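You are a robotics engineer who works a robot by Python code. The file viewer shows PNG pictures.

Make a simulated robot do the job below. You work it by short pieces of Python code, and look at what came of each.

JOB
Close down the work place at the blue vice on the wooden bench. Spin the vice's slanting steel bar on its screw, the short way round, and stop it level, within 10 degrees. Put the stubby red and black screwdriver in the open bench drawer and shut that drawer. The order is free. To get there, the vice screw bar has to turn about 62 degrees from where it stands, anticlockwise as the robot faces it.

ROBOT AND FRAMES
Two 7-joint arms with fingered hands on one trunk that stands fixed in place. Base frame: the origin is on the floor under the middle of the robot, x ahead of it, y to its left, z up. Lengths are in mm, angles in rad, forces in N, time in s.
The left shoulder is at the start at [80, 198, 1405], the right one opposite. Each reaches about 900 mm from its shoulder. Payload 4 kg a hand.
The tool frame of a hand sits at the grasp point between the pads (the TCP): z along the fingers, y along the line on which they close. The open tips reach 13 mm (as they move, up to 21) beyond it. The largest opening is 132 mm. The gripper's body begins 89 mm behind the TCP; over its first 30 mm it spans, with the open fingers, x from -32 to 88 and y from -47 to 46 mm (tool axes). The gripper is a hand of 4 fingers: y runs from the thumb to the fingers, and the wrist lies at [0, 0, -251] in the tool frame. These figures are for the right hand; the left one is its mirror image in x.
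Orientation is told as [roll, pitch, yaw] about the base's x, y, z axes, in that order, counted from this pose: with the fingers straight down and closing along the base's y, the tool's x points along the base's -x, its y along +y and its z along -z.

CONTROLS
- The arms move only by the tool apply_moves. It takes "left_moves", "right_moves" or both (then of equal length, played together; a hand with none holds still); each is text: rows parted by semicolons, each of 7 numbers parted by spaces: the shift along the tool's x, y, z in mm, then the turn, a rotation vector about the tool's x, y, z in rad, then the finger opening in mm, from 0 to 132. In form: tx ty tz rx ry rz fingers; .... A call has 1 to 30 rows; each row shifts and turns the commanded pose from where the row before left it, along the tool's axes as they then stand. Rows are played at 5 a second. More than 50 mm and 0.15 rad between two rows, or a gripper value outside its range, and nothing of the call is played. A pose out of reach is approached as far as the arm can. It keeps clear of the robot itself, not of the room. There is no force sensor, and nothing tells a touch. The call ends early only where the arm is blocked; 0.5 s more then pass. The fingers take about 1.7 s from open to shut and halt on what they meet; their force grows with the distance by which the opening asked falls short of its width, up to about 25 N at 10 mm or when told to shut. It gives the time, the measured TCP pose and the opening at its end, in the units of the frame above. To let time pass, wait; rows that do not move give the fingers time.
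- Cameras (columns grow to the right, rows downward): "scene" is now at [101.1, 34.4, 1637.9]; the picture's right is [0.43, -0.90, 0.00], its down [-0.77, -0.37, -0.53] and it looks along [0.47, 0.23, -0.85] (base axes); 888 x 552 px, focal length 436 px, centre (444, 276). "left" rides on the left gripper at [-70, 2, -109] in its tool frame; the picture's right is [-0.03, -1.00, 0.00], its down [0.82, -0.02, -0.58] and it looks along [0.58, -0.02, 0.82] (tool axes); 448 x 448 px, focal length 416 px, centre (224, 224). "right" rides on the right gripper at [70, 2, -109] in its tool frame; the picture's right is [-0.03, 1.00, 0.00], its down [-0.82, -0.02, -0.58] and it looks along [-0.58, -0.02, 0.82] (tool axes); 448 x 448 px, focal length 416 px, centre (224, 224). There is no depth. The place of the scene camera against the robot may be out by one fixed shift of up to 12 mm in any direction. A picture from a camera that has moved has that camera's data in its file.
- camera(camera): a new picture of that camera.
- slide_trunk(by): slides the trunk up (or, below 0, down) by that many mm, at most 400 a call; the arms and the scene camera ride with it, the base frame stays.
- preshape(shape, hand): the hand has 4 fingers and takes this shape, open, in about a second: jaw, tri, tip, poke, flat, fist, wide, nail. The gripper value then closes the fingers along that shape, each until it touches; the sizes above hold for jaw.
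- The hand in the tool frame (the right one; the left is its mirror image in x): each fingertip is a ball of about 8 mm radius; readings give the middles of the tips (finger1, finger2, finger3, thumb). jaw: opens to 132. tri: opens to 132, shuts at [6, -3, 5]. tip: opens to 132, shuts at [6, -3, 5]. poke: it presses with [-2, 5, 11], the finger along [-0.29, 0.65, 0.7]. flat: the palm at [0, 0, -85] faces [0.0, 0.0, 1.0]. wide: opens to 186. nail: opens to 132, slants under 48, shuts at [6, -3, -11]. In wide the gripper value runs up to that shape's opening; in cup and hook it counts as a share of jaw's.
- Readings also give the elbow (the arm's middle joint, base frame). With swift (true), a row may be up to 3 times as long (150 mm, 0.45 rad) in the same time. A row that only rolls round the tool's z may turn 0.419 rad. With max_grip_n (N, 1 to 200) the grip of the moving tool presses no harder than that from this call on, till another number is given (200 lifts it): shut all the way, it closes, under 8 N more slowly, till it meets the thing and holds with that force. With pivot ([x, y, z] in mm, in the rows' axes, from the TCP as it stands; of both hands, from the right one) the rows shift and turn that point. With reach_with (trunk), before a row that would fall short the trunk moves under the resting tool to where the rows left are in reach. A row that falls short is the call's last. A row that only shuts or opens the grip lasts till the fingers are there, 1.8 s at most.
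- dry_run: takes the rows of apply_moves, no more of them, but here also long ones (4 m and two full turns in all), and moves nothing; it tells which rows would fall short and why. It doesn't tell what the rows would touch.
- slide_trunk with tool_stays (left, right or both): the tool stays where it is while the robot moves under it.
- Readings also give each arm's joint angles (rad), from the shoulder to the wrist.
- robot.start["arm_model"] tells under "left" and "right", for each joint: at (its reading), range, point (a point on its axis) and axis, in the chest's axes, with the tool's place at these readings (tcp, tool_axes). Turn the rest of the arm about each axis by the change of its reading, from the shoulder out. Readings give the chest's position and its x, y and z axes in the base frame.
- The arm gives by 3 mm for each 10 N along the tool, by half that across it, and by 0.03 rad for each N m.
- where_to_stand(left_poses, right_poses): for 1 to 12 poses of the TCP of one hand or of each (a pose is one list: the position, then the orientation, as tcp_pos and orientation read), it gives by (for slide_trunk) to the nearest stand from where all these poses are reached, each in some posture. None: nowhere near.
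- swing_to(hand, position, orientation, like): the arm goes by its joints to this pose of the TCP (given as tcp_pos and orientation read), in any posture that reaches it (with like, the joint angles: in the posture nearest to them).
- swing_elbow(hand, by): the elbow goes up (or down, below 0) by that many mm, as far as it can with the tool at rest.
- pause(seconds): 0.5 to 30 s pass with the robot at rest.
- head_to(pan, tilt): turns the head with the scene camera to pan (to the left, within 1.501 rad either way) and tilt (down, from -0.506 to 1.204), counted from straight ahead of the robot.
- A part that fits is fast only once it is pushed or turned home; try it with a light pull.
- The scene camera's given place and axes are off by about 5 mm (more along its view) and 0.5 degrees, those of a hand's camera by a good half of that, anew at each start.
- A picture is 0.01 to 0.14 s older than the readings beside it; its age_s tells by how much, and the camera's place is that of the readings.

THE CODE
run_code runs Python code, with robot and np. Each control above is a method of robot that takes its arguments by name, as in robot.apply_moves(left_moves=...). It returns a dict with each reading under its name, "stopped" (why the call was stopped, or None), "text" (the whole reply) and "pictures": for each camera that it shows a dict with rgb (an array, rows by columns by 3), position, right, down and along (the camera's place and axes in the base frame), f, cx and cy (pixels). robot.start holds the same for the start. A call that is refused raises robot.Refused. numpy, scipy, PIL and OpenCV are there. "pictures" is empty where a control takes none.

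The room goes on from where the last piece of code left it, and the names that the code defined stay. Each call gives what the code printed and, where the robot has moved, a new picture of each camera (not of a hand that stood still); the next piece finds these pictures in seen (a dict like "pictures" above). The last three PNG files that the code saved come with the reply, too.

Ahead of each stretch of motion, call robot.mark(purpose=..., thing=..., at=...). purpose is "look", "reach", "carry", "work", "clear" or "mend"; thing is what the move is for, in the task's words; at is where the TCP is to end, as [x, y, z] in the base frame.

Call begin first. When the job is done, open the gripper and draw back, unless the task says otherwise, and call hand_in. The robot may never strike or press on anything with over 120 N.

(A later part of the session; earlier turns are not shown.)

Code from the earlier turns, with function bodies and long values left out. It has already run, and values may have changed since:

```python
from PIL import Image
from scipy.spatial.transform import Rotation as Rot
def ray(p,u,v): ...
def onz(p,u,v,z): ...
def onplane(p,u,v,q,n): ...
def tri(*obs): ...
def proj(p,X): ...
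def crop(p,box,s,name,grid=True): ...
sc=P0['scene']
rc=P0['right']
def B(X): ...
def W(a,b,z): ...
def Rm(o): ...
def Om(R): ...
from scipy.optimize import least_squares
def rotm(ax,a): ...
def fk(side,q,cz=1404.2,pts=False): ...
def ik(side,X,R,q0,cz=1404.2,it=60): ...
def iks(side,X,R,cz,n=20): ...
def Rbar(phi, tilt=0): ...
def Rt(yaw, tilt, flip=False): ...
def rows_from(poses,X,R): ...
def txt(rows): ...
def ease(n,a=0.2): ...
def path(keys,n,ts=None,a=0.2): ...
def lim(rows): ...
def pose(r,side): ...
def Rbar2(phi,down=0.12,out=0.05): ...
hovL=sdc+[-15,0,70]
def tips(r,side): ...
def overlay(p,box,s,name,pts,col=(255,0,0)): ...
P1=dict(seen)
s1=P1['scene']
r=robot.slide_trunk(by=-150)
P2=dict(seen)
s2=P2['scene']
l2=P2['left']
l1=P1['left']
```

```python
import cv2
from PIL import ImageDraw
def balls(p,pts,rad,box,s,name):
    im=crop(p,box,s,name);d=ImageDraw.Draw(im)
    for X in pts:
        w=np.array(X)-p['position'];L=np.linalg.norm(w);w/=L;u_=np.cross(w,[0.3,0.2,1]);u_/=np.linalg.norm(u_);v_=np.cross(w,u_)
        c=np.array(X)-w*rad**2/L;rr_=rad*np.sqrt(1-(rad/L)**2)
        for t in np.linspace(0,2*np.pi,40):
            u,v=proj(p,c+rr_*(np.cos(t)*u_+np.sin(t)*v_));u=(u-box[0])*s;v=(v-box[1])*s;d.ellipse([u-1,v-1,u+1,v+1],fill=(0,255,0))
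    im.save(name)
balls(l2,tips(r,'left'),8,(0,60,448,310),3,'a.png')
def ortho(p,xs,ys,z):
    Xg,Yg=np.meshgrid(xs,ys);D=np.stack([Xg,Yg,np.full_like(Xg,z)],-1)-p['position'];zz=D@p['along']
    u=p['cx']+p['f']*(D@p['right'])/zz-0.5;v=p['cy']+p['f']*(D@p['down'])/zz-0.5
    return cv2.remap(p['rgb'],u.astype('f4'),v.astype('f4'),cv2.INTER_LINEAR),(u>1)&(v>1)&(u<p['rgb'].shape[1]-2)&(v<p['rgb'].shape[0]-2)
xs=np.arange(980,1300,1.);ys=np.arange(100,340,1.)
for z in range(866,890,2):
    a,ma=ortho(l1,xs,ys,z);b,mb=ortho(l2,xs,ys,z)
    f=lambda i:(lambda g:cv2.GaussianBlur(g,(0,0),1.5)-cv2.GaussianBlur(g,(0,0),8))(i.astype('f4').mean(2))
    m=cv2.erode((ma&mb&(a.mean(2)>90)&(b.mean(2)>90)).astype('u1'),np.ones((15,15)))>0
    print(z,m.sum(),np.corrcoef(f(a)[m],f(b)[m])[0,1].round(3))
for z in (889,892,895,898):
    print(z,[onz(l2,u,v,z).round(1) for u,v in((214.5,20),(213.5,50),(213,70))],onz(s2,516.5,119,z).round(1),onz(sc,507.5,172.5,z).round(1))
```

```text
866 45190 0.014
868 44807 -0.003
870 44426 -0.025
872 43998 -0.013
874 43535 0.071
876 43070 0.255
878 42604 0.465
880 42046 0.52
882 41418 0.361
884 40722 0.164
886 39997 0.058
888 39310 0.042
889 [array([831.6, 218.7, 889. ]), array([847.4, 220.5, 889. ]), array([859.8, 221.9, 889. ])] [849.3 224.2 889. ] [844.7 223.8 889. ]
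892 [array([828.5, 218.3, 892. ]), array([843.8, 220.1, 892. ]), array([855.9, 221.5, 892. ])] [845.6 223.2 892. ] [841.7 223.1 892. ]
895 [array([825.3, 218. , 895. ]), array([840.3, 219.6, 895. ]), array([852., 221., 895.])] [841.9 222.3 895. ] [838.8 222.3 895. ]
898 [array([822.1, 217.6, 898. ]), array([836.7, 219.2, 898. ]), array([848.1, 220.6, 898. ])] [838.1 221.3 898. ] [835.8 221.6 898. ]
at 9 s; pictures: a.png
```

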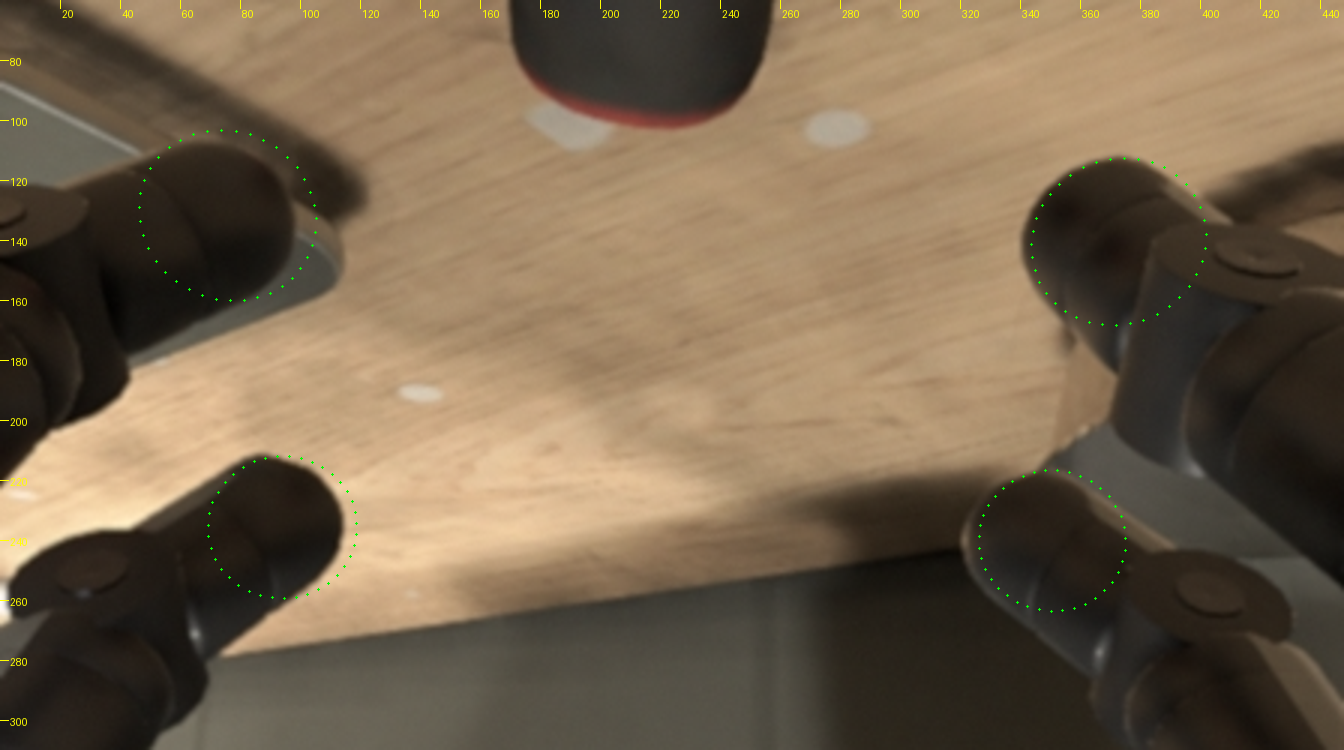

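```python
XL,RL=pose(r,'left');print(l2['position'],XL+RL@np.array([-70,2,-109]))
Rg=Rt(0.125,0.64,True);gp=np.array([836.5,221,902.])
kL=path([(XL,RL,72),(gp,Rg,60)],7,a=0.35)
rl=rows_from(kL,XL,RL);print(lim(rl),robot.dry_run(left_moves=txt(rl))['text'])
robot.mark(purpose='reach',thing='stubby red and black screwdriver',at=gp.tolist())
r=robot.apply_moves(left_moves=txt(rl));print(r['text'])
```

```text
[ 708.5  204.5 1006. ] [ 706.26075963  203.79099908 1005.12451098]
(np.float64(12.4), np.float64(0.004)) every row is in reach
left fingertips at the last pose, as now bent (base frame): [[832.0, 176.0, 886.0], [861.0, 180.0, 908.0], [850.0, 266.0, 908.0], [821.0, 262.0, 886.0]]
time_s: 11.0
left_tcp_pos: [836.7, 221.7, 905.2]
left_orientation: [0.006, 0.643, -3.01]
left_gripper_width: 60.6
left_shape: jaw
left_fingertips: [[-17.9, 38.6, 5.1], [18.0, 38.5, 4.7], [18.5, -38.9, 4.9], [-17.9, -37.9, 5.0]]
left_joint angles: [0.009, 0.89, 0.361, 0.356, 2.751, 1.136, 1.407]
left_elbow: [378.4, 200.6, 1132.7]
right_tcp_pos: [337.5, -111.7, 748.9]
right_orientation: [-0.003, -1.048, 0.184]
right_gripper_width: 0.0
right_shape: jaw
right_fingertips: [[17.8, 5.2, 3.7], [-17.9, 5.0, 4.4], [-18.3, -5.1, 3.7], [17.3, -5.6, 4.5]]
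right_joint angles: [-0.838, -0.787, -0.044, 2.108, 1.862, 0.747, 2.73]
right_elbow: [-65.9, -359.9, 1000.9]
left joints allow a turn about the tool's z of: [4.363, -1.571]
trunk travel left (down, up): [-664.0, 176.0]
chest position: [2.5, -0.2, 1255.5]
chest axes: [[1.0, 0.0, -0.0012], [0.0, 1.0, 0.0004], [0.0012, -0.0004, 1.0]]
head pan, tilt: [0.447, 1.016]
at 11 s; pictures: scene, left
```

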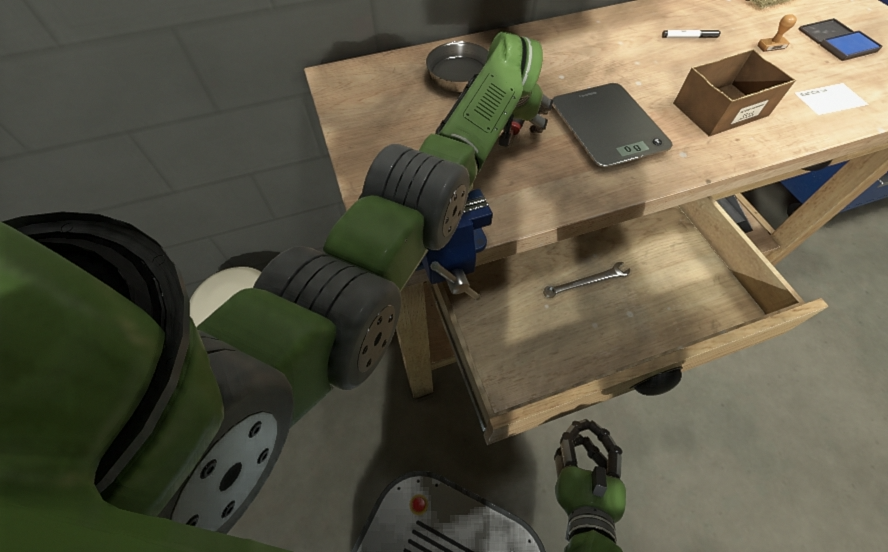

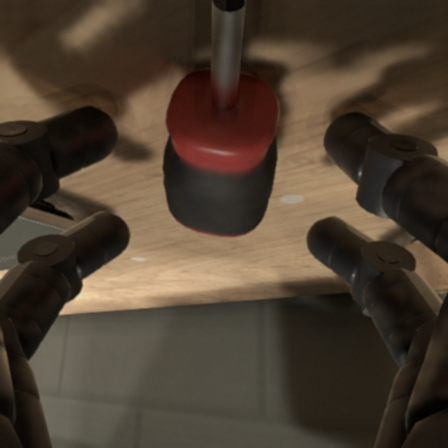

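```python
P3=dict(seen);l3=P3['left']
print('A',tri((l2,279,102.5),(l3,292,199.3)),'far',tri((l2,140.5,191),(l3,139,259)),tri((l1,152.5,43.5),(l3,139,259)))
print('rear top edge',tri((l2,220,102.5),(l3,223,236)),'red/black top',tri((l2,217,22),(l3,221,173)))
print([t.round(1) for t in tips(r,'left')])
balls(l3,tips(r,'left'),8,(60,0,400,300),4,'a.png')
```

```text
A (array([887.5, 259.5, 882.6]), [0.2, 0.2]) far (array([1027.8,  185.4,  882.2]), [0.2, 0.2]) (array([1035.2,  183.7,  880.6]), [1.5, 1.5])
rear top edge (array([846.1, 222.9, 914. ]), [0.5, 0.5]) red/black top (array([812.8, 217.1, 907.6]), [0.2, 0.2])
[array([830.5, 181.9, 890.6]), array([858.7, 185.7, 912.4]), array([849.3, 262.6, 912.2]), array([820.6, 257.8, 890.3])]
at 11 s; pictures: a.png
```

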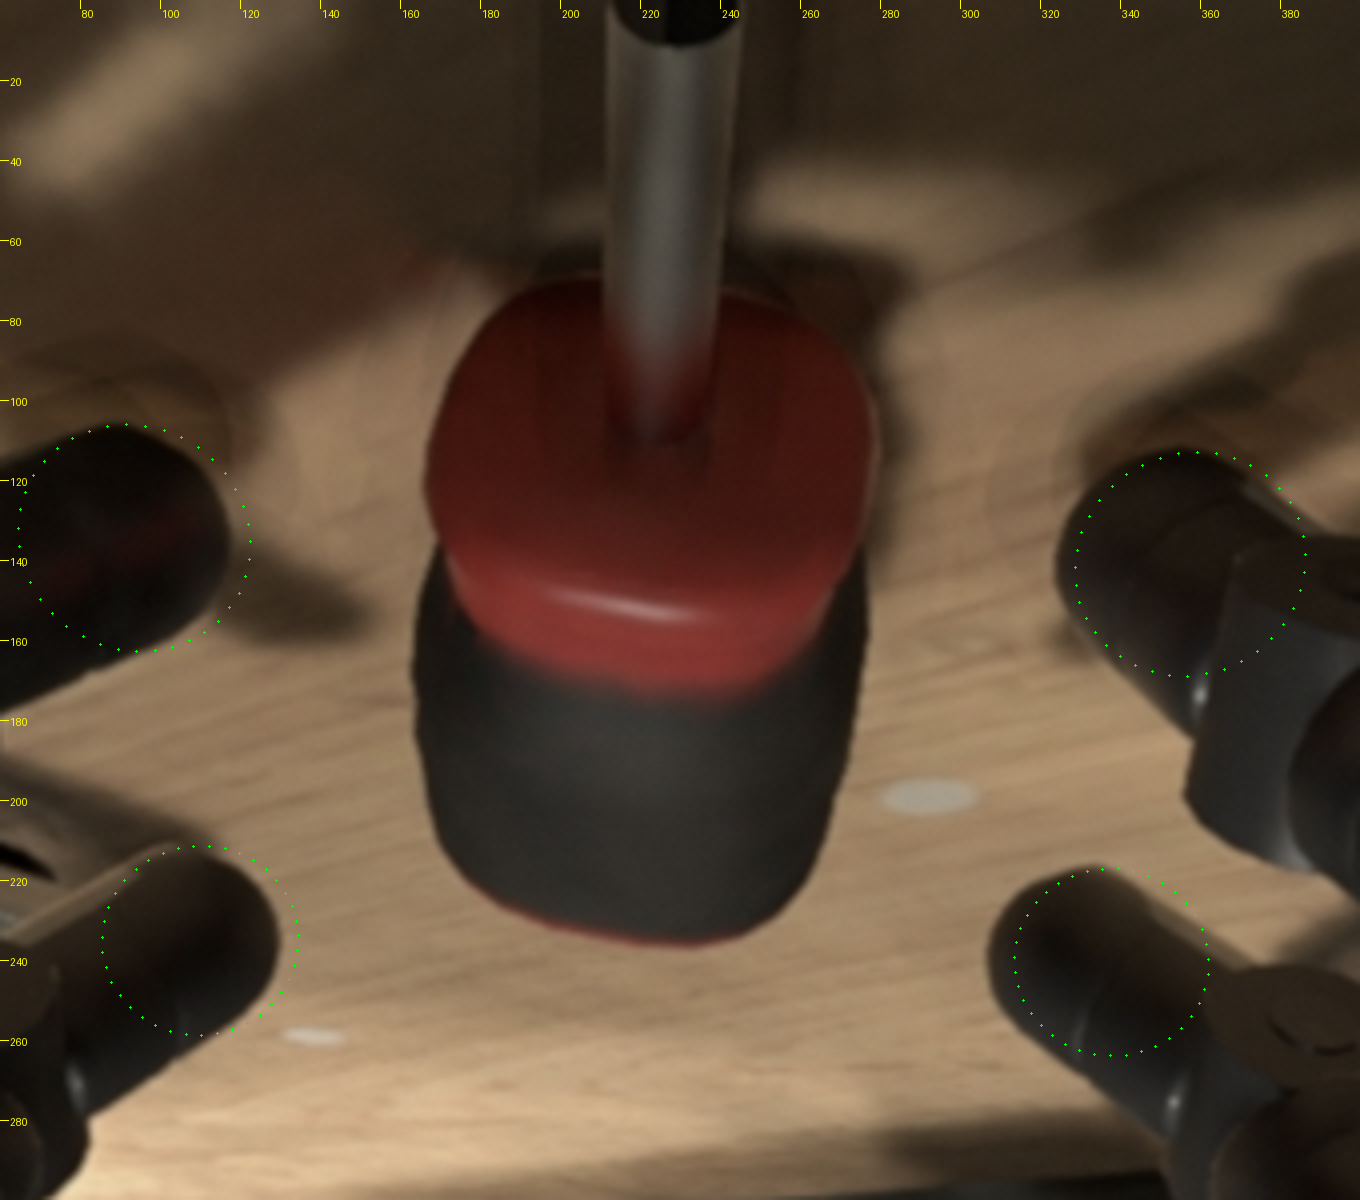

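```python
XL,RL=pose(r,'left')
g2=XL+np.array([-8.5,-1.0,2.5])
rl=rows_from([(XL+(g2-XL)*0.5+[0,0,1],RL,54),(g2,RL,46),(g2,RL,42),(g2,RL,0)],XL,RL)
robot.mark(purpose='reach',thing='stubby red and black screwdriver',at=g2.round().tolist())
r=robot.apply_moves(left_moves=txt(rl),max_grip_n=12);print(r['text'])
```

```text
time_s: 13.0
left_tcp_pos: [829.1, 218.5, 905.5]
left_orientation: [0.006, 0.638, -3.008]
left_gripper_width: 25.9
left_shape: jaw
left_fingertips: [[-18.4, 19.7, 5.0], [18.2, 21.4, 5.6], [17.6, -17.4, 6.4], [-18.4, -21.9, 5.8]]
left_joint angles: [0.007, 0.803, 0.449, 0.398, 2.733, 1.189, 1.389]
left_elbow: [373.0, 200.7, 1121.4]
right_tcp_pos: [337.7, -111.9, 748.7]
right_orientation: [-0.003, -1.048, 0.184]
right_gripper_width: 0.0
right_shape: jaw
right_fingertips: [[17.8, 5.2, 3.7], [-17.9, 5.0, 4.4], [-18.3, -5.1, 3.7], [17.3, -5.6, 4.5]]
right_joint angles: [-0.838, -0.787, -0.044, 2.108, 1.862, 0.747, 2.73]
right_elbow: [-65.9, -359.9, 1000.9]
left joints allow a turn about the tool's z of: [4.363, -1.571]
trunk travel left (down, up): [-664.0, 176.0]
chest position: [2.8, -0.6, 1255.5]
chest axes: [[1.0, -0.0001, -0.0015], [0.0001, 1.0, 0.0007], [0.0015, -0.0007, 1.0]]
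head pan, tilt: [0.447, 1.016]
at 13 s; pictures: scene, left
```

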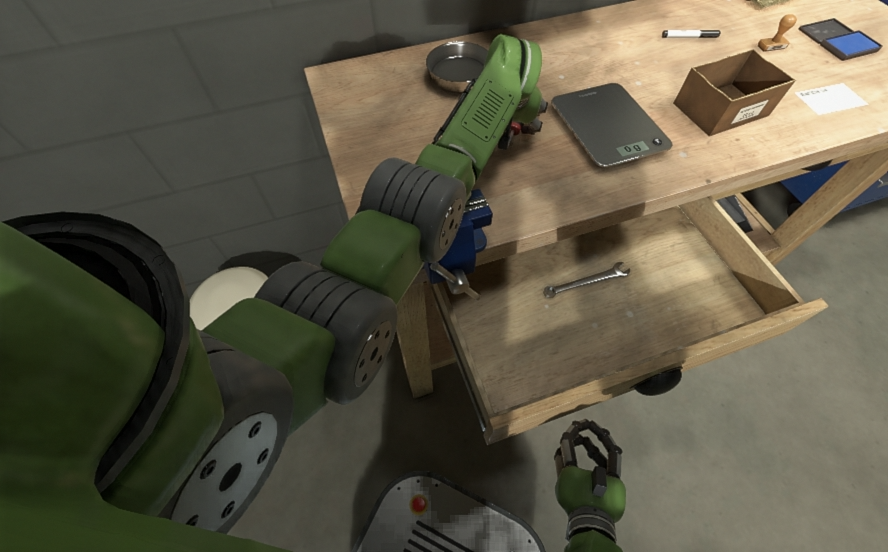

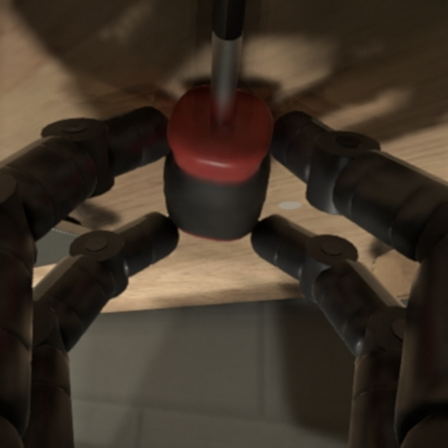

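```python
P4=dict(seen);s4=P4['scene']
crop(s4,(530,255,680,350),8,'a.png')
overlay(s4,(545,410,640,490),10,'b.png',tips(r,'right'))
balls(P2['right'],tips(r,'right'),8,(100,80,350,300),4,'c.png')
```

```text
at 13 s; pictures: a.png, b.png, c.png
```

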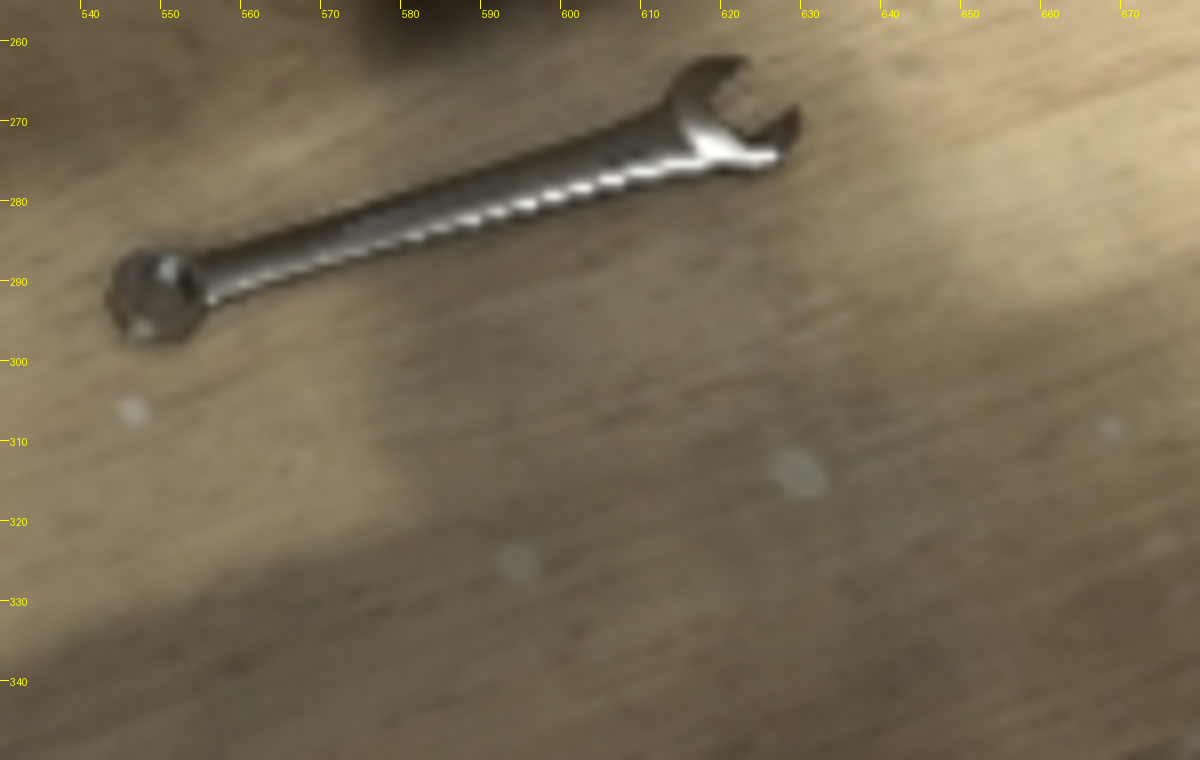

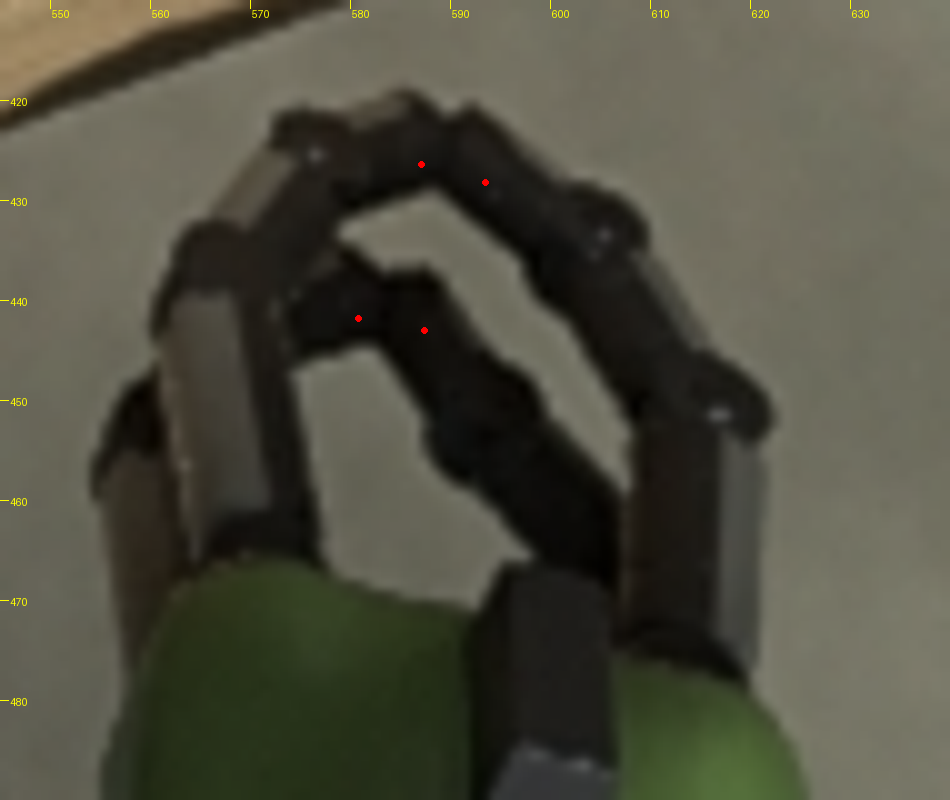

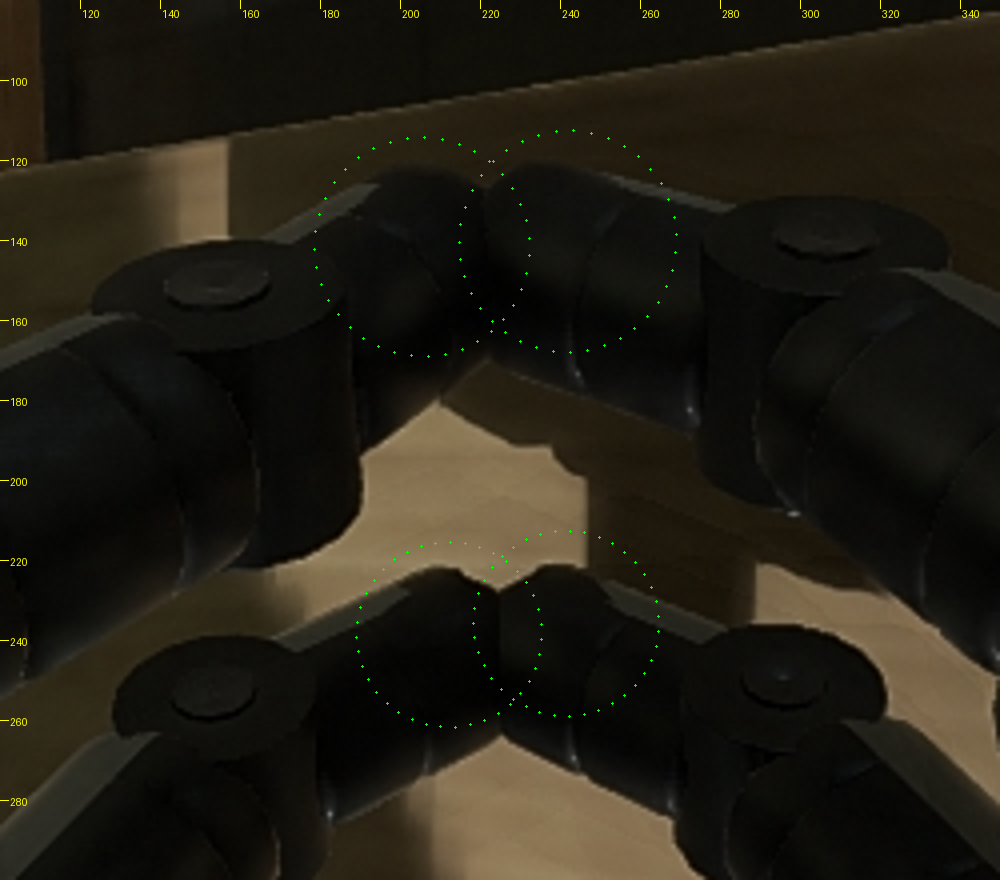

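```python
def adj(p,par):
    A=np.c_[p['right'],p['down'],p['along']];A2=A@Rot.from_rotvec(par[3:6]).as_matrix()
    q=dict(p);q['position']=np.array(p['position'])+A@par[:3];q['right'],q['down'],q['along']=A2.T;return q
tR=tips(r,'right');rP2=dict(r)
tL1=[np.array([829.0,222,1110])+Rm([0.001,0.654,-3.003])@np.array(t) for t in ([-18.9,42.9,4.9],[17.9,43.2,4.2])]
known=[('s',s4,(tR[0]+tR[3])/2,(583,440.3)),('s',s4,(tR[1]+tR[2])/2,(588.7,424.8)),('s',s1,tL1[0],(538.7,108.2)),
       ('r',P2['right'],(tR[0]+tR[3])/2,(221.5,146)),('r',P2['right'],(tR[1]+tR[2])/2,(225,243.5))]
feats={'A':('top',[('s',sc,500.5,155.7),('l',l2,279,102.5),('l',l3,292,199.3)]),
 'Bs':('top',[('s',sc,519,159.7),('s',s2,528.2,108),('l',l2,190,101.5)]),
 'far':('top',[('s',sc,548.7,129.5),('l',l1,152.5,43.5),('l',l2,140.5,191),('l',l3,139,259)]),
 'knot':('top',[('s',sc,673.8,229),('r',rc,227.7,443.3)]),
 'corner':('top',[('s',sc,321,120),('s',s2,305,68)]),
 'f1':('fl',[('s',sc,534.3,336.3),('s',s4,546.6,306.3),('r',rc,374,190.3)]),
 'f2':('fl',[('s',sc,606.5,343.3),('s',s4,630,314),('r',rc,249.5,228.7)]),
 'f3':('fl',[('s',sc,575.8,353.5),('s',s4,594.7,325.3),('r',rc,294.5,192.5)]),
 'f4':('fl',[('s',sc,640,338.5),('s',s4,669,308.6),('r',rc,201,256.7)])}
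names=list(feats)
def solve():
    names=list(feats)
    def res(x):
        C={'s':x[:6],'l':x[6:12],'r':x[12:18]};o=[C['s'][:3]/7,C['s'][3:]/0.007,C['l'][:3]/2,C['l'][3:]/0.004,C['r'][:3]/2,C['r'][3:]/0.004,[(x[18]-882.4)/1.5]]
        for c,p,X,uv in known:o.append((proj(adj(p,C[c]),X)-uv)/(1. if c=='s' else 2.))
        for i,n in enumerate(names):
            X=x[20+3*i:23+3*i];k,ob=feats[n]
            if k=='top':o.append([(X[2]-x[18])/0.3])
            if k=='fl':o.append([(X[2]-x[19])/0.3])
            for c,p,u,v in ob:o.append((proj(adj(p,C[c]),X)-(u,v))/(0.8 if c=='s' else 2.))
        return np.concatenate(o)
    x0=np.r_[np.zeros(18),880,718,np.concatenate([tri(*[o[1:] for o in feats[n][1]])[0] for n in names])]
    s=least_squares(res,x0);return s
sol=solve();x=sol.x;CAL={'s':x[:6],'l':x[6:12],'r':x[12:18]}
print(x[:20].round(3),np.sqrt(np.mean(sol.fun**2)),np.sqrt(np.diag(np.linalg.inv(sol.jac.T@sol.jac)))[18:20])
SC=lambda p:adj(p,CAL['s']);RC=lambda p:adj(p,CAL['r']);LC=lambda p:adj(p,CAL['l'])
for nm,a,b in (('bar up',(437,314),(434.3,266)),('bar low',(473,333),(477.3,297.3)),('hubface',(458,330),(460,289))):
    X,e=tri((SC(sc),*a),(SC(s2),*b));print(nm,B(X),e)
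print('edge',B(onz(SC(sc),383,323,x[18])),B(onz(SC(sc),510,283,x[18])),B(onz(RC(rc),420,336,x[18])))
print('bolts',B(onz(SC(sc),396.5,268,x[18]+15)),B(onz(SC(sc),460,248.5,x[18]+15)))
print('jaw corner',B(tri((SC(sc),484.5,268),(SC(s2),493,214))[0]))
print('drawer corner',B(tri((SC(s1),773.5,339.5),(RC(rc),30,344),(SC(s2),828.5,307))[0]))
```

```text
[  1.994  -1.432  -3.907  -0.006  -0.003  -0.001   0.069   0.868   0.311  -0.001   0.      0.001   0.667  -1.824   0.037  -0.002  -0.001   0.001 881.858
 721.893] 0.32646628064594546 [1.25280593 6.08811764]
bar up [145.  406.6 986.1] [0.1, 0.1]
bar low [220.8 412.5 839.3] [0.1, 0.1]
hubface [179.8 393.9 922.6] [0.1, 0.1]
edge [ 56.3 472.4 881.9] [322.4 473.2 881.9] [419.7 470.8 881.9]
bolts [114.2 574.6 896.9] [252.5 577.  896.9]
jaw corner [253.4 460.5 993. ]
drawer corner [786.9 203.2 825.7]
at 13 s; pictures: none, as the robot has not moved
```

```python
XL,RL=pose(r,'left');qL4=np.array(r['left_joint angles']);cz=1255.5
Rd=Rt(-0.47,0.64,True)
keys=[(XL,RL,0),(XL+[-2,-3,35],RL,0),(np.array([812,140,985.]),Rt(0.03,0.64,True),0),(np.array([745,-40,985.]),Rt(-0.25,0.64,True),0),(W(505,375,905),Rt(-0.45,0.64,True),0),(W(480,340,800),Rd,0)]
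L=np.r_[0,np.cumsum([np.linalg.norm(keys[i+1][0]-keys[i][0])*(1.8 if i==0 else 1) for i in range(len(keys)-1)])]
kL=path(keys,26,ts=L/L[-1],a=0.2)
rl=rows_from(kL,XL,RL);print(lim(rl),robot.dry_run(left_moves=txt(rl))['text'])
def boxd(p,lo,hi):return np.linalg.norm(np.maximum(0,np.maximum(np.array(lo)-p,p-np.array(hi))))
obs={'vice':((110,440,880),(258,600,997)),'bar':((135,398,830),(228,420,995)),'bench':((56,472,840),(1400,1100,882))}
def clear(side,q,cz):
    X,R,P,A=fk(side,q,cz,True);pts=[P[i]+(P[i+1]-P[i])*s for i in range(1,6) for s in np.linspace(0,1,6)]
    return {k:int(min(boxd(B(p),*v) for p in pts)) for k,v in obs.items()},B(P[3])
q=qL4.copy();ql=qL4.copy()
for X,R,g in kL[1::2]+[(W(480,340,745),Rd,0)]:
    q,e=ik('left',X,R,q,cz);ql[2]=0.1;ql,e2=ik('left',X,R,ql,cz)
    print(B(X),round(e,1),q[4:].round(2),clear('left',q,cz),'| low',round(e2,1),clear('left',ql,cz))
```

```text
(np.float64(32.7), np.float64(0.044)) every row is in reach
left fingertips at the last pose, as now bent (base frame): [[560.0, -108.0, 781.0], [584.0, -123.0, 803.0], [603.0, -88.0, 803.0], [579.0, -71.0, 782.0]]
[431.8 741.2 914.6] 0.0 [2.73 1.21 1.39] ({'vice': 100, 'bar': 116, 'bench': 178}, array([ 123.3,  404.9, 1124.8])) | low 0.0 ({'vice': 91, 'bar': 106, 'bench': 178}, array([ 123.3,  404.9, 1111.4]))
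[432.3 738.9 935.7] 0.0 [2.71 1.27 1.37] ({'vice': 111, 'bar': 124, 'bench': 199}, array([ 123.3,  403.3, 1130.1])) | low 0.1 ({'vice': 95, 'bar': 106, 'bench': 199}, array([ 124.2,  404.3, 1106.1]))
[451.3 709.4 965.8] 0.1 [2.67 1.38 1.33] ({'vice': 124, 'bar': 130, 'bench': 229}, array([ 128.6,  389.2, 1134.1])) | low 0.1 ({'vice': 102, 'bar': 105, 'bench': 217}, array([ 132.6,  393. , 1100.7]))
[484.9 659.9 989.6] 0.1 [2.63 1.46 1.29] ({'vice': 134, 'bar': 136, 'bench': 252}, array([ 139.7,  368.2, 1137.8])) | low 0.0 ({'vice': 107, 'bar': 104, 'bench': 225}, array([ 147.8,  374.4, 1096.9]))
[ 518.6  608.8 1000.2] 0.1 [2.62 1.49 1.28] ({'vice': 144, 'bar': 141, 'bench': 263}, array([ 151.8,  347.6, 1139.9])) | low 0.0 ({'vice': 114, 'bar': 106, 'bench': 233}, array([ 162.7,  354.7, 1094.8]))
[544.7 557.8 998.9] 0.0 [2.62 1.51 1.27] ({'vice': 150, 'bar': 141, 'bench': 262}, array([ 159. ,  326.8, 1135.4])) | low 0.1 ({'vice': 120, 'bar': 107, 'bench': 237}, array([ 171.7,  333.6, 1087.7]))
[556.  506.4 987.7] 0.0 [2.62 1.52 1.25] ({'vice': 153, 'bar': 135, 'bench': 252}, array([ 155.1,  304.7, 1120. ])) | low 0.0 ({'vice': 124, 'bar': 104, 'bench': 236}, array([ 170. ,  311.5, 1069.5]))
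[547.4 455.1 968.5] 0.1 [2.63 1.55 1.21] ({'vice': 156, 'bar': 128, 'bench': 241}, array([ 135.1,  281.2, 1093.7])) | low 0.1 ({'vice': 131, 'bar': 99, 'bench': 230}, array([ 153.7,  288.4, 1038.7]))
[525.9 408.4 940.5] 0.1 [2.65 1.55 1.17] ({'vice': 160, 'bar': 128, 'bench': 228}, array([ 104.3,  259. , 1064.3])) | low 0.0 ({'vice': 141, 'bar': 105, 'bench': 227}, array([ 125.8,  266.2, 1004.2]))
[503.6 372.9 901.8] 0.0 [2.67 1.5  1.19] ({'vice': 161, 'bar': 127, 'bench': 213}, array([  72.9,  241.6, 1037.8])) | low 0.0 ({'vice': 150, 'bar': 114, 'bench': 213}, array([ 93.1, 247.5, 975. ]))
[489.4 352.5 853.4] 0.0 [2.7  1.39 1.25] ({'vice': 159, 'bar': 125, 'bench': 192}, array([  51.1,  231. , 1016.4])) | low 0.0 ({'vice': 155, 'bar': 120, 'bench': 192}, array([ 64.7, 234.5, 955.7]))
[482.6 343.4 816.3] 0.0 [2.73 1.29 1.3 ] ({'vice': 159, 'bar': 124, 'bench': 180}, array([  41.1,  226.4, 1003.9])) | low 0.0 ({'vice': 158, 'bar': 124, 'bench': 180}, array([ 48.8, 228.2, 947.2]))
[480. 340. 800.] 0.0 [2.74 1.25 1.33] ({'vice': 160, 'bar': 126, 'bench': 177}, array([ 37.7, 224.9, 999. ])) | low 0.0 ({'vice': 160, 'bar': 126, 'bench': 177}, array([ 42.8, 226.1, 945. ]))
[480. 340. 745.] 0.0 [2.79 1.07 1.39] ({'vice': 160, 'bar': 126, 'bench': 165}, array([ 40.3, 225.5, 987.5])) | low 0.1 ({'vice': 160, 'bar': 126, 'bench': 165}, array([ 37.6, 224.9, 941.6]))
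at 13 s; pictures: scene
```

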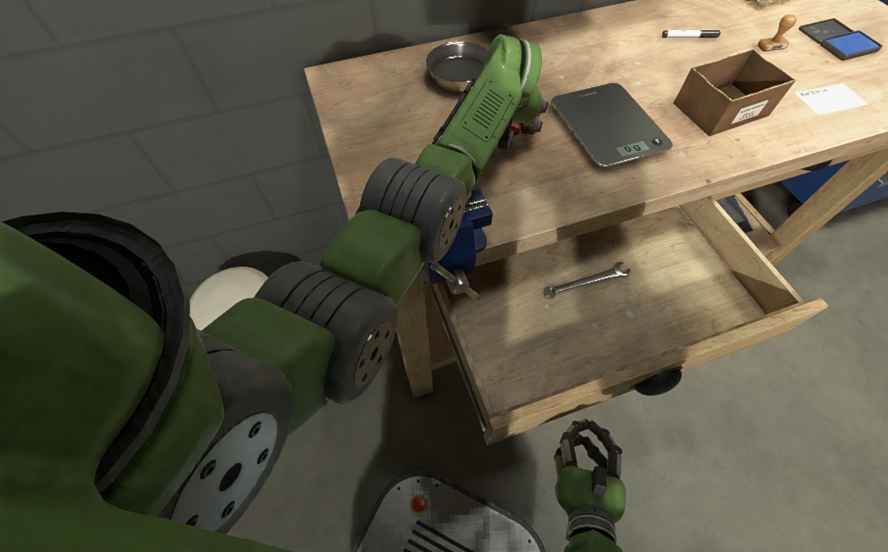

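```python
up1=np.array([822,190,962.]);Ru=Rt(0.09,0.64,True)
k1=path([(XL,RL,0),(XL+[-2,-3,28],RL,0),(up1,Ru,0)],6,ts=[0,0.48,1],a=0.3)
rl=rows_from(k1,XL,RL);print(lim(rl))
robot.mark(purpose='carry',thing='stubby red and black screwdriver',at=W(480,340,746).round().tolist())
r=robot.apply_moves(left_moves=txt(rl));print(r['text'])
```

```text
(np.float64(15.7), np.float64(0.018))
time_s: 14.6
left_tcp_pos: [821.9, 189.6, 960.6]
left_orientation: [-0.006, 0.635, -3.06]
left_gripper_width: 23.3
left_shape: jaw
left_fingertips: [[-17.4, 19.1, 5.3], [18.4, 19.4, 4.6], [17.8, -15.9, 5.1], [-19.2, -19.3, 4.7]]
left_joint angles: [-0.035, 0.74, 0.614, 0.443, 2.669, 1.375, 1.309]
left_elbow: [365.6, 190.6, 1132.2]
right_tcp_pos: [337.9, -111.8, 748.7]
right_orientation: [-0.003, -1.048, 0.184]
right_gripper_width: 0.0
right_shape: jaw
right_fingertips: [[17.8, 5.2, 3.7], [-17.9, 5.0, 4.4], [-18.3, -5.1, 3.7], [17.3, -5.6, 4.5]]
right_joint angles: [-0.838, -0.787, -0.044, 2.11, 1.862, 0.747, 2.731]
right_elbow: [-65.9, -359.9, 1000.9]
left joints allow a turn about the tool's z of: [4.363, -1.745]
trunk travel left (down, up): [-664.0, 176.0]
chest position: [2.8, -0.5, 1255.6]
chest axes: [[1.0, 0.0, -0.0019], [0.0, 1.0, 0.0004], [0.0019, -0.0004, 1.0]]
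head pan, tilt: [0.447, 1.016]
at 15 s; pictures: scene, left
```

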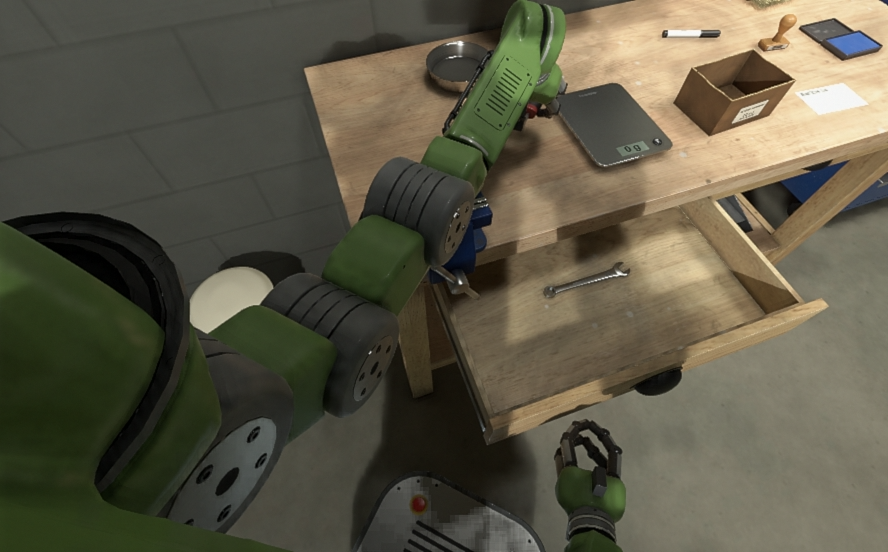

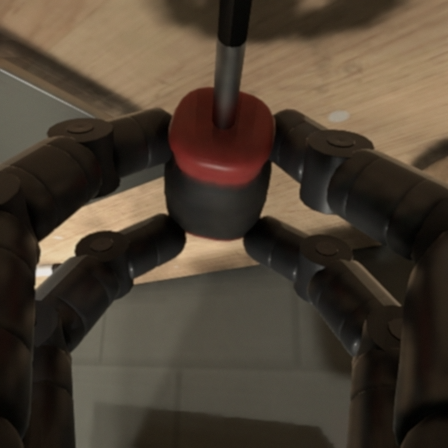

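```python
P5=dict(seen)
XL,RL=pose(r,'left')
keys=[(XL,RL,0),(np.array([806,90,995.]),Rt(-0.04,0.64,True),0),(np.array([745,-45,985.]),Rt(-0.26,0.64,True),0),(W(507,372,905),Rt(-0.45,0.64,True),0),(W(485,338,790),Rd,0)]
L=np.r_[0,np.cumsum([np.linalg.norm(keys[i+1][0]-keys[i][0]) for i in range(len(keys)-1)])]
kL=path(keys,22,ts=L/L[-1],a=0.25)
rl=rows_from(kL,XL,RL);d=robot.dry_run(left_moves=txt(rl));print(lim(rl),d['text'])
if d['text'].startswith('every'):
    robot.mark(purpose='carry',thing='stubby red and black screwdriver',at=W(485,338,746).round().tolist())
    r=robot.apply_moves(left_moves=txt(rl));print(r['text'])
```

```text
(np.float64(32.0), np.float64(0.048)) every row is in reach
left fingertips at the last pose, as now bent (base frame): [[565.0, -113.0, 773.0], [590.0, -127.0, 795.0], [606.0, -95.0, 795.0], [581.0, -79.0, 772.0]]
time_s: 19.5
left_tcp_pos: [584.1, -102.2, 786.7]
left_orientation: [-0.002, 0.644, 2.669]
left_gripper_width: 22.8
left_shape: jaw
left_fingertips: [[-17.4, 19.1, 5.3], [18.4, 18.8, 4.8], [17.8, -15.9, 5.1], [-18.5, -18.5, 4.8]]
left_joint angles: [-0.559, -0.082, 0.84, 0.918, 2.745, 1.213, 1.337]
left_elbow: [187.0, 131.1, 991.7]
right_tcp_pos: [337.9, -111.9, 749.0]
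right_orientation: [-0.001, -1.048, 0.182]
right_gripper_width: 0.0
right_shape: jaw
right_fingertips: [[17.8, 5.2, 3.7], [-17.9, 5.0, 4.4], [-18.3, -5.1, 3.7], [17.3, -5.6, 4.5]]
right_joint angles: [-0.833, -0.78, -0.049, 2.107, 1.864, 0.74, 2.731]
right_elbow: [-68.9, -357.5, 998.6]
left joints allow a turn about the tool's z of: [4.363, -1.571]
trunk travel left (down, up): [-664.0, 176.0]
chest position: [1.3, -1.9, 1257.2]
chest axes: [[1.0, 0.0, -0.001], [0.0, 1.0, 0.0009], [0.001, -0.0009, 1.0]]
head pan, tilt: [0.447, 1.016]
at 19 s; pictures: scene, left
```

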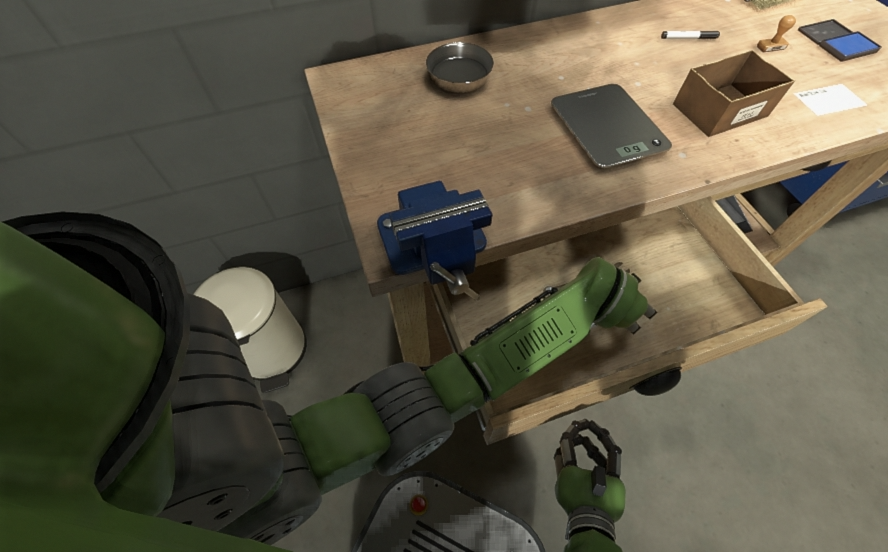

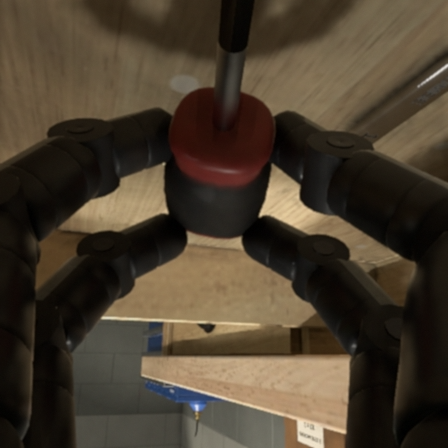

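```python
P6=dict(seen);l6=P6['left'];s6=P6['scene']
for i,n in enumerate(names):
    if feats[n][0]=='fl':print(n,x[20+3*i:23+3*i].round(1),proj(LC(l6),x[20+3*i:23+3*i]).round(1))
feats['f2'][1].append(('l',l6,184,83))
sol=solve();x=sol.x;CAL={'s':x[:6],'l':x[6:12],'r':x[12:18]}
print(x[:20].round(3),np.sqrt(np.mean(sol.fun**2)),np.sqrt(np.diag(np.linalg.inv(sol.jac.T@sol.jac)))[18:20])
print(l6['position'],pose(r,'left')[0]+pose(r,'left')[1]@np.array([-70,2,-109]))
```

```text
f1 [550.9  22.4 721.9] [ 832.1 -359.4]
f2 [ 605.7 -130.6  721.9] [188.9  81.3]
f3 [551.8 -75.  721.9] [267.8 -92.1]
f4 [ 650.8 -196.9  721.9] [130.5 154.9]
[  1.976  -1.617  -4.714  -0.006  -0.003  -0.002   0.702   0.869   0.439  -0.001   0.001   0.001   0.613  -1.803  -0.079  -0.002   0.      0.001 881.823
 724.1  ] 0.3368822505505651 [1.24725531 2.89982541]
[476.1 -49.4 833.6] [474.9790852  -48.90494942 831.83605585]
at 19 s; pictures: none, as the robot has not moved
```

```python
XL,RL=pose(r,'left')
dn=XL+[0,0,-40.5]
kL=path([(XL,RL,0),(dn,RL,0)],6,a=0.4)+[(dn,RL,0)]
rl=rows_from(kL,XL,RL);d=robot.dry_run(left_moves=txt(rl));print(lim(rl),d['text'])
robot.mark(purpose='carry',thing='stubby red and black screwdriver',at=dn.round().tolist())
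r=robot.apply_moves(left_moves=txt(rl));print(r['left_tcp_pos'],r['left_fingertips'],r['stopped'])
pa=robot.camera(camera='left');print(pa.keys())
Image.fromarray(pa['pictures']['left']['rgb']).save('a.png');l7=pa['pictures']['left']
print(l7['position'],proj(LC(l7),x[20+3*names.index('f2'):][:3]))
```

```text
(np.float64(10.4), np.float64(0.0)) every row is in reach
left fingertips at the last pose, as now bent (base frame): [[565.0, -113.0, 732.0], [591.0, -126.0, 754.0], [606.0, -95.0, 754.0], [582.0, -79.0, 733.0]]
[582.1, -102.4, 748.6] [[-17.4, 19.1, 5.3], [18.4, 18.8, 4.8], [17.8, -15.9, 5.1], [-18.5, -18.5, 4.8]] None
dict_keys(['stopped', 'text', 'taken', 'pictures'])
[474.1 -51.3 794.8] [186.41156507 167.52854439]
at 21 s; pictures: scene, left, a.png
```

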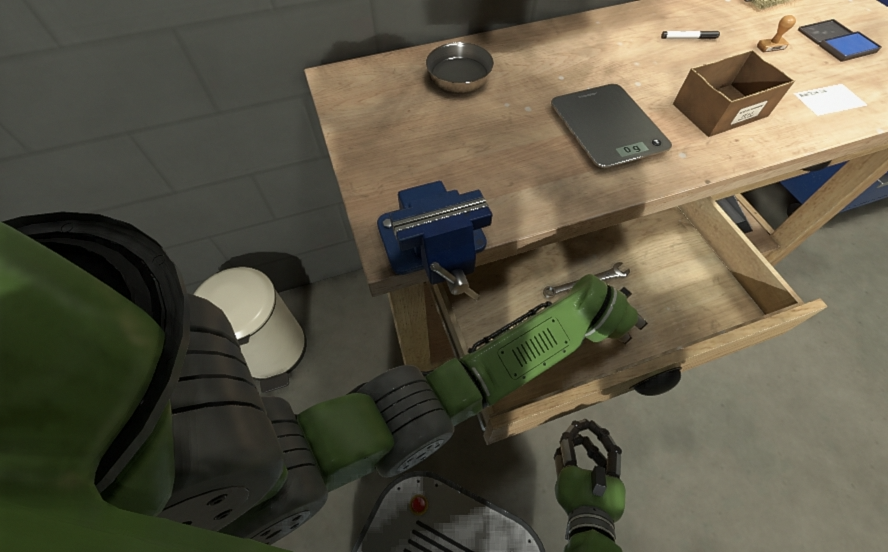

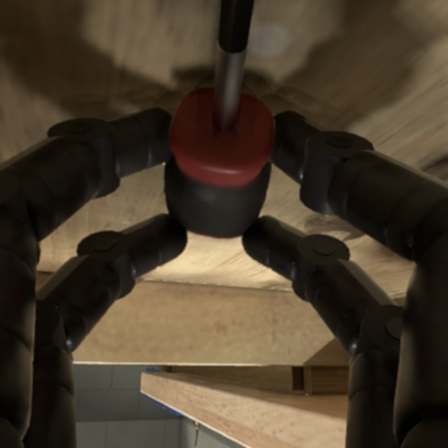

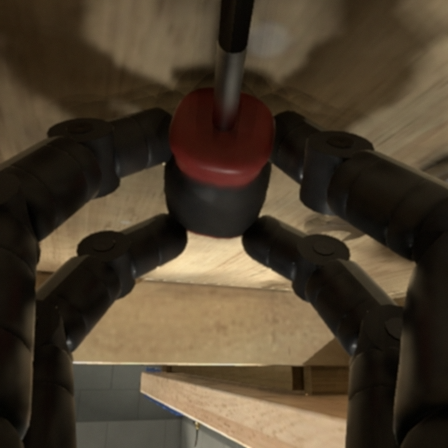

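```python
feats['f3'][1].append(('l',l7,265,40))
sol=solve();x=sol.x;CAL={'s':x[:6],'l':x[6:12],'r':x[12:18]}
print(x[18:20].round(1),np.sqrt(np.mean(sol.fun**2)),np.sqrt(np.diag(np.linalg.inv(sol.jac.T@sol.jac)))[18:20])
print([t.round(1) for t in tips(r,'left')])
```

```text
[881.8 724.4] 0.39057716166626844 [1.24753972 2.67571727]
[array([ 563.9, -114.5,  733.9]), array([ 589.2, -127.2,  755.8]), array([604.7, -96.1, 755.2]), array([579.9, -80.5, 733.7])]
at 21 s; pictures: none, as the robot has not moved
```

```python
XL,RL=pose(r,'left');q=np.array(r['left_joint angles']);ql=q.copy()
X0=XL+[0,0,-1]
keys=[(X0,RL,56),(X0+[-3,2,70],RL,56),(W(465,345,930),Rt(-0.42,0.64,True),66),(np.array([585,70,1050.]),Rt(-0.18,0.64,True),80),(np.array([565,250,1085.]),Rt(0.18,0.62,True),90),(np.array([515,420,1075.]),Rt(0.55,0.6,True),100)]
L=np.r_[0,np.cumsum([np.linalg.norm(keys[i+1][0]-keys[i][0])*(1.5 if i==0 else 1) for i in range(len(keys)-1)])]
kL=[(X0,RL,0),(X0,RL,56)]+path(keys,26,ts=L/L[-1],a=0.2)
rl=rows_from(kL,XL,RL);d=robot.dry_run(left_moves=txt(rl));print(lim(rl),d['text'])
for X,R,g in kL[1::2]:
    q,e=ik('left',X,R,q,cz);ql[2]=-0.1;ql,e2=ik('left',X,R,ql,cz)
    cam=X+R@np.array([-88,0,-109])
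    print(B(X),round(e,1),q[4:].round(2),clear('left',q,cz),'| low',round(e2,1),clear('left',ql,cz)[0],'cam',int(min(boxd(B(cam),*v) for v in obs.values())))
```

```text
(np.float64(37.7), np.float64(0.074)) every row is in reach
left fingertips at the last pose, as now bent (base frame): [[515.0, 398.0, 1060.0], [540.0, 414.0, 1080.0], [522.0, 443.0, 1080.0], [495.0, 430.0, 1060.0]]
[484.6 338.4 747.6] 0.0 [2.78 1.09 1.39] ({'vice': 163, 'bar': 128, 'bench': 167}, array([ 43. , 225.2, 983.2])) | low 0.1 {'vice': 163, 'bar': 128, 'bench': 167} cam 169
[484.1 338.4 759.6] 0.2 [2.77 1.13 1.37] ({'vice': 162, 'bar': 128, 'bench': 168}, array([ 41.4, 224.9, 985.2])) | low 0.0 {'vice': 162, 'bar': 128, 'bench': 168} cam 166
[482.7 338.2 790. ] 0.0 [2.74 1.23 1.33] ({'vice': 162, 'bar': 128, 'bench': 175}, array([ 39.2, 224.5, 990.8])) | low 0.0 {'vice': 162, 'bar': 128, 'bench': 175} cam 161
[478.6 336.9 849.2] 0.0 [2.67 1.42 1.27] ({'vice': 169, 'bar': 133, 'bench': 203}, array([  38.9,  224. , 1004. ])) | low 0.0 {'vice': 167, 'bar': 130, 'bench': 203} cam 160
[467.3 342.9 921.7] 0.1 [2.56 1.65 1.2 ] ({'vice': 186, 'bar': 152, 'bench': 249}, array([  42.8,  225.8, 1024.3])) | low 0.0 {'vice': 177, 'bar': 138, 'bench': 243} cam 151
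[442.2 371.5 981.3] 0.1 [2.48 1.85 1.1 ] ({'vice': 191, 'bar': 154, 'bench': 280}, array([  42.2,  233.6, 1043.5])) | low 0.0 {'vice': 168, 'bar': 128, 'bench': 240} cam 123
[ 404.6  417.9 1023.9] 0.1 [2.42 1.99 1.01] ({'vice': 183, 'bar': 151, 'bench': 282}, array([  34.8,  245.9, 1058.5])) | low 0.0 {'vice': 145, 'bar': 107, 'bench': 223} cam 97
[ 358.4  469.3 1053.3] 0.1 [2.37 2.09 0.93] ({'vice': 175, 'bar': 150, 'bench': 281}, array([  23.8,  259. , 1070.2])) | low 0.1 {'vice': 123, 'bar': 86, 'bench': 205} cam 95
[ 306.6  516.4 1072.7] 0.1 [2.32 2.18 0.87] ({'vice': 172, 'bar': 156, 'bench': 280}, array([  11. ,  269.9, 1079.2])) | low 0.1 {'vice': 117, 'bar': 92, 'bench': 207} cam 112
[ 250.5  558.4 1083. ] 0.1 [2.28 2.24 0.84] ({'vice': 173, 'bar': 165, 'bench': 279}, array([  -3.2,  278.4, 1084.8])) | low 0.0 {'vice': 119, 'bar': 109, 'bench': 211} cam 123
[ 190.7  595.9 1085.3] 0.1 [2.26 2.27 0.83] ({'vice': 176, 'bar': 175, 'bench': 276}, array([ -18. ,  285.5, 1086.1])) | low 0.0 {'vice': 126, 'bar': 127, 'bench': 212} cam 126
[ 129.8  629.4 1081.6] 0.1 [2.26 2.27 0.83] ({'vice': 181, 'bar': 187, 'bench': 272}, array([ -32. ,  292.7, 1084.8])) | low 0.0 {'vice': 135, 'bar': 146, 'bench': 212} cam 127
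[  86.9  651.6 1077.1] 0.0 [2.26 2.26 0.83] ({'vice': 185, 'bar': 196, 'bench': 270}, array([ -40.9,  299.3, 1083.7])) | low 0.1 {'vice': 144, 'bar': 159, 'bench': 209} cam 134
[  68.3  661.  1075. ] 0.0 [2.27 2.25 0.84] ({'vice': 188, 'bar': 200, 'bench': 269}, array([ -44.6,  302.8, 1083.5])) | low 0.1 {'vice': 147, 'bar': 163, 'bench': 207} cam 139
at 21 s; pictures: scene
```

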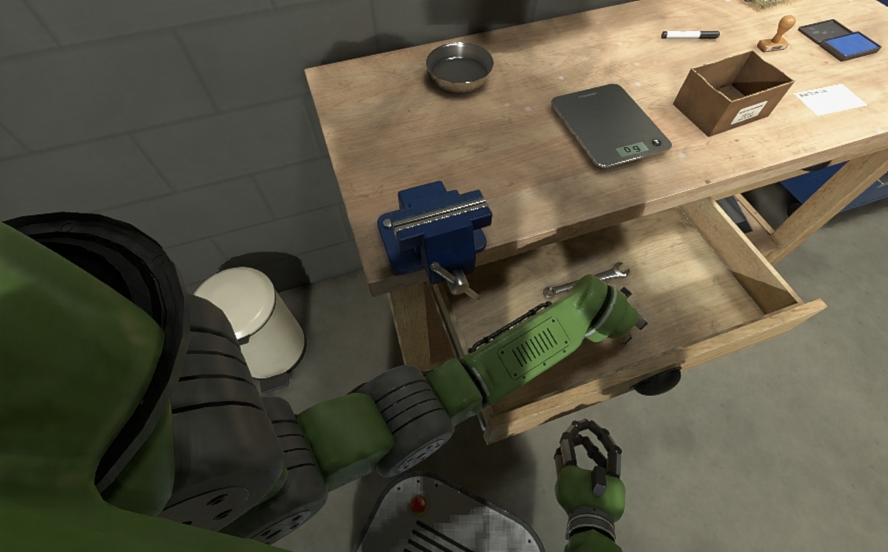

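```python
robot.mark(purpose='clear',thing='stubby red and black screwdriver',at=[515,420,1075])
r=robot.apply_moves(left_moves=txt(rl));print(r['text'])
```

```text
time_s: 29.1
left_tcp_pos: [515.6, 422.2, 1074.7]
left_orientation: [0.003, 0.6, -2.586]
left_gripper_width: 98.5
left_shape: jaw
left_fingertips: [[-17.4, 56.7, 6.5], [18.4, 57.0, 4.6], [18.3, -56.8, 5.9], [-18.6, -57.1, 5.0]]
left_joint angles: [0.447, -0.22, 1.419, 1.29, 2.154, 2.426, 0.714]
left_elbow: [200.1, 254.4, 1061.4]
right_tcp_pos: [337.6, -112.3, 750.5]
right_orientation: [-0.003, -1.048, 0.184]
right_gripper_width: 0.0
right_shape: jaw
right_fingertips: [[17.8, 5.2, 3.7], [-17.9, 5.0, 4.4], [-18.3, -5.1, 3.7], [17.3, -5.6, 4.5]]
right_joint angles: [-0.833, -0.787, -0.045, 2.121, 1.876, 0.747, 2.714]
right_elbow: [-67.9, -361.3, 999.4]
left joints allow a turn about the tool's z of: [3.84, -2.618]
trunk travel left (down, up): [-664.0, 176.0]
chest position: [0.0, -0.0, 1254.3]
chest axes: [[1.0, 0.0, -0.0008], [0.0, 1.0, -0.0001], [0.0008, 0.0001, 1.0]]
head pan, tilt: [0.447, 1.016]
at 29 s; pictures: scene, left
```

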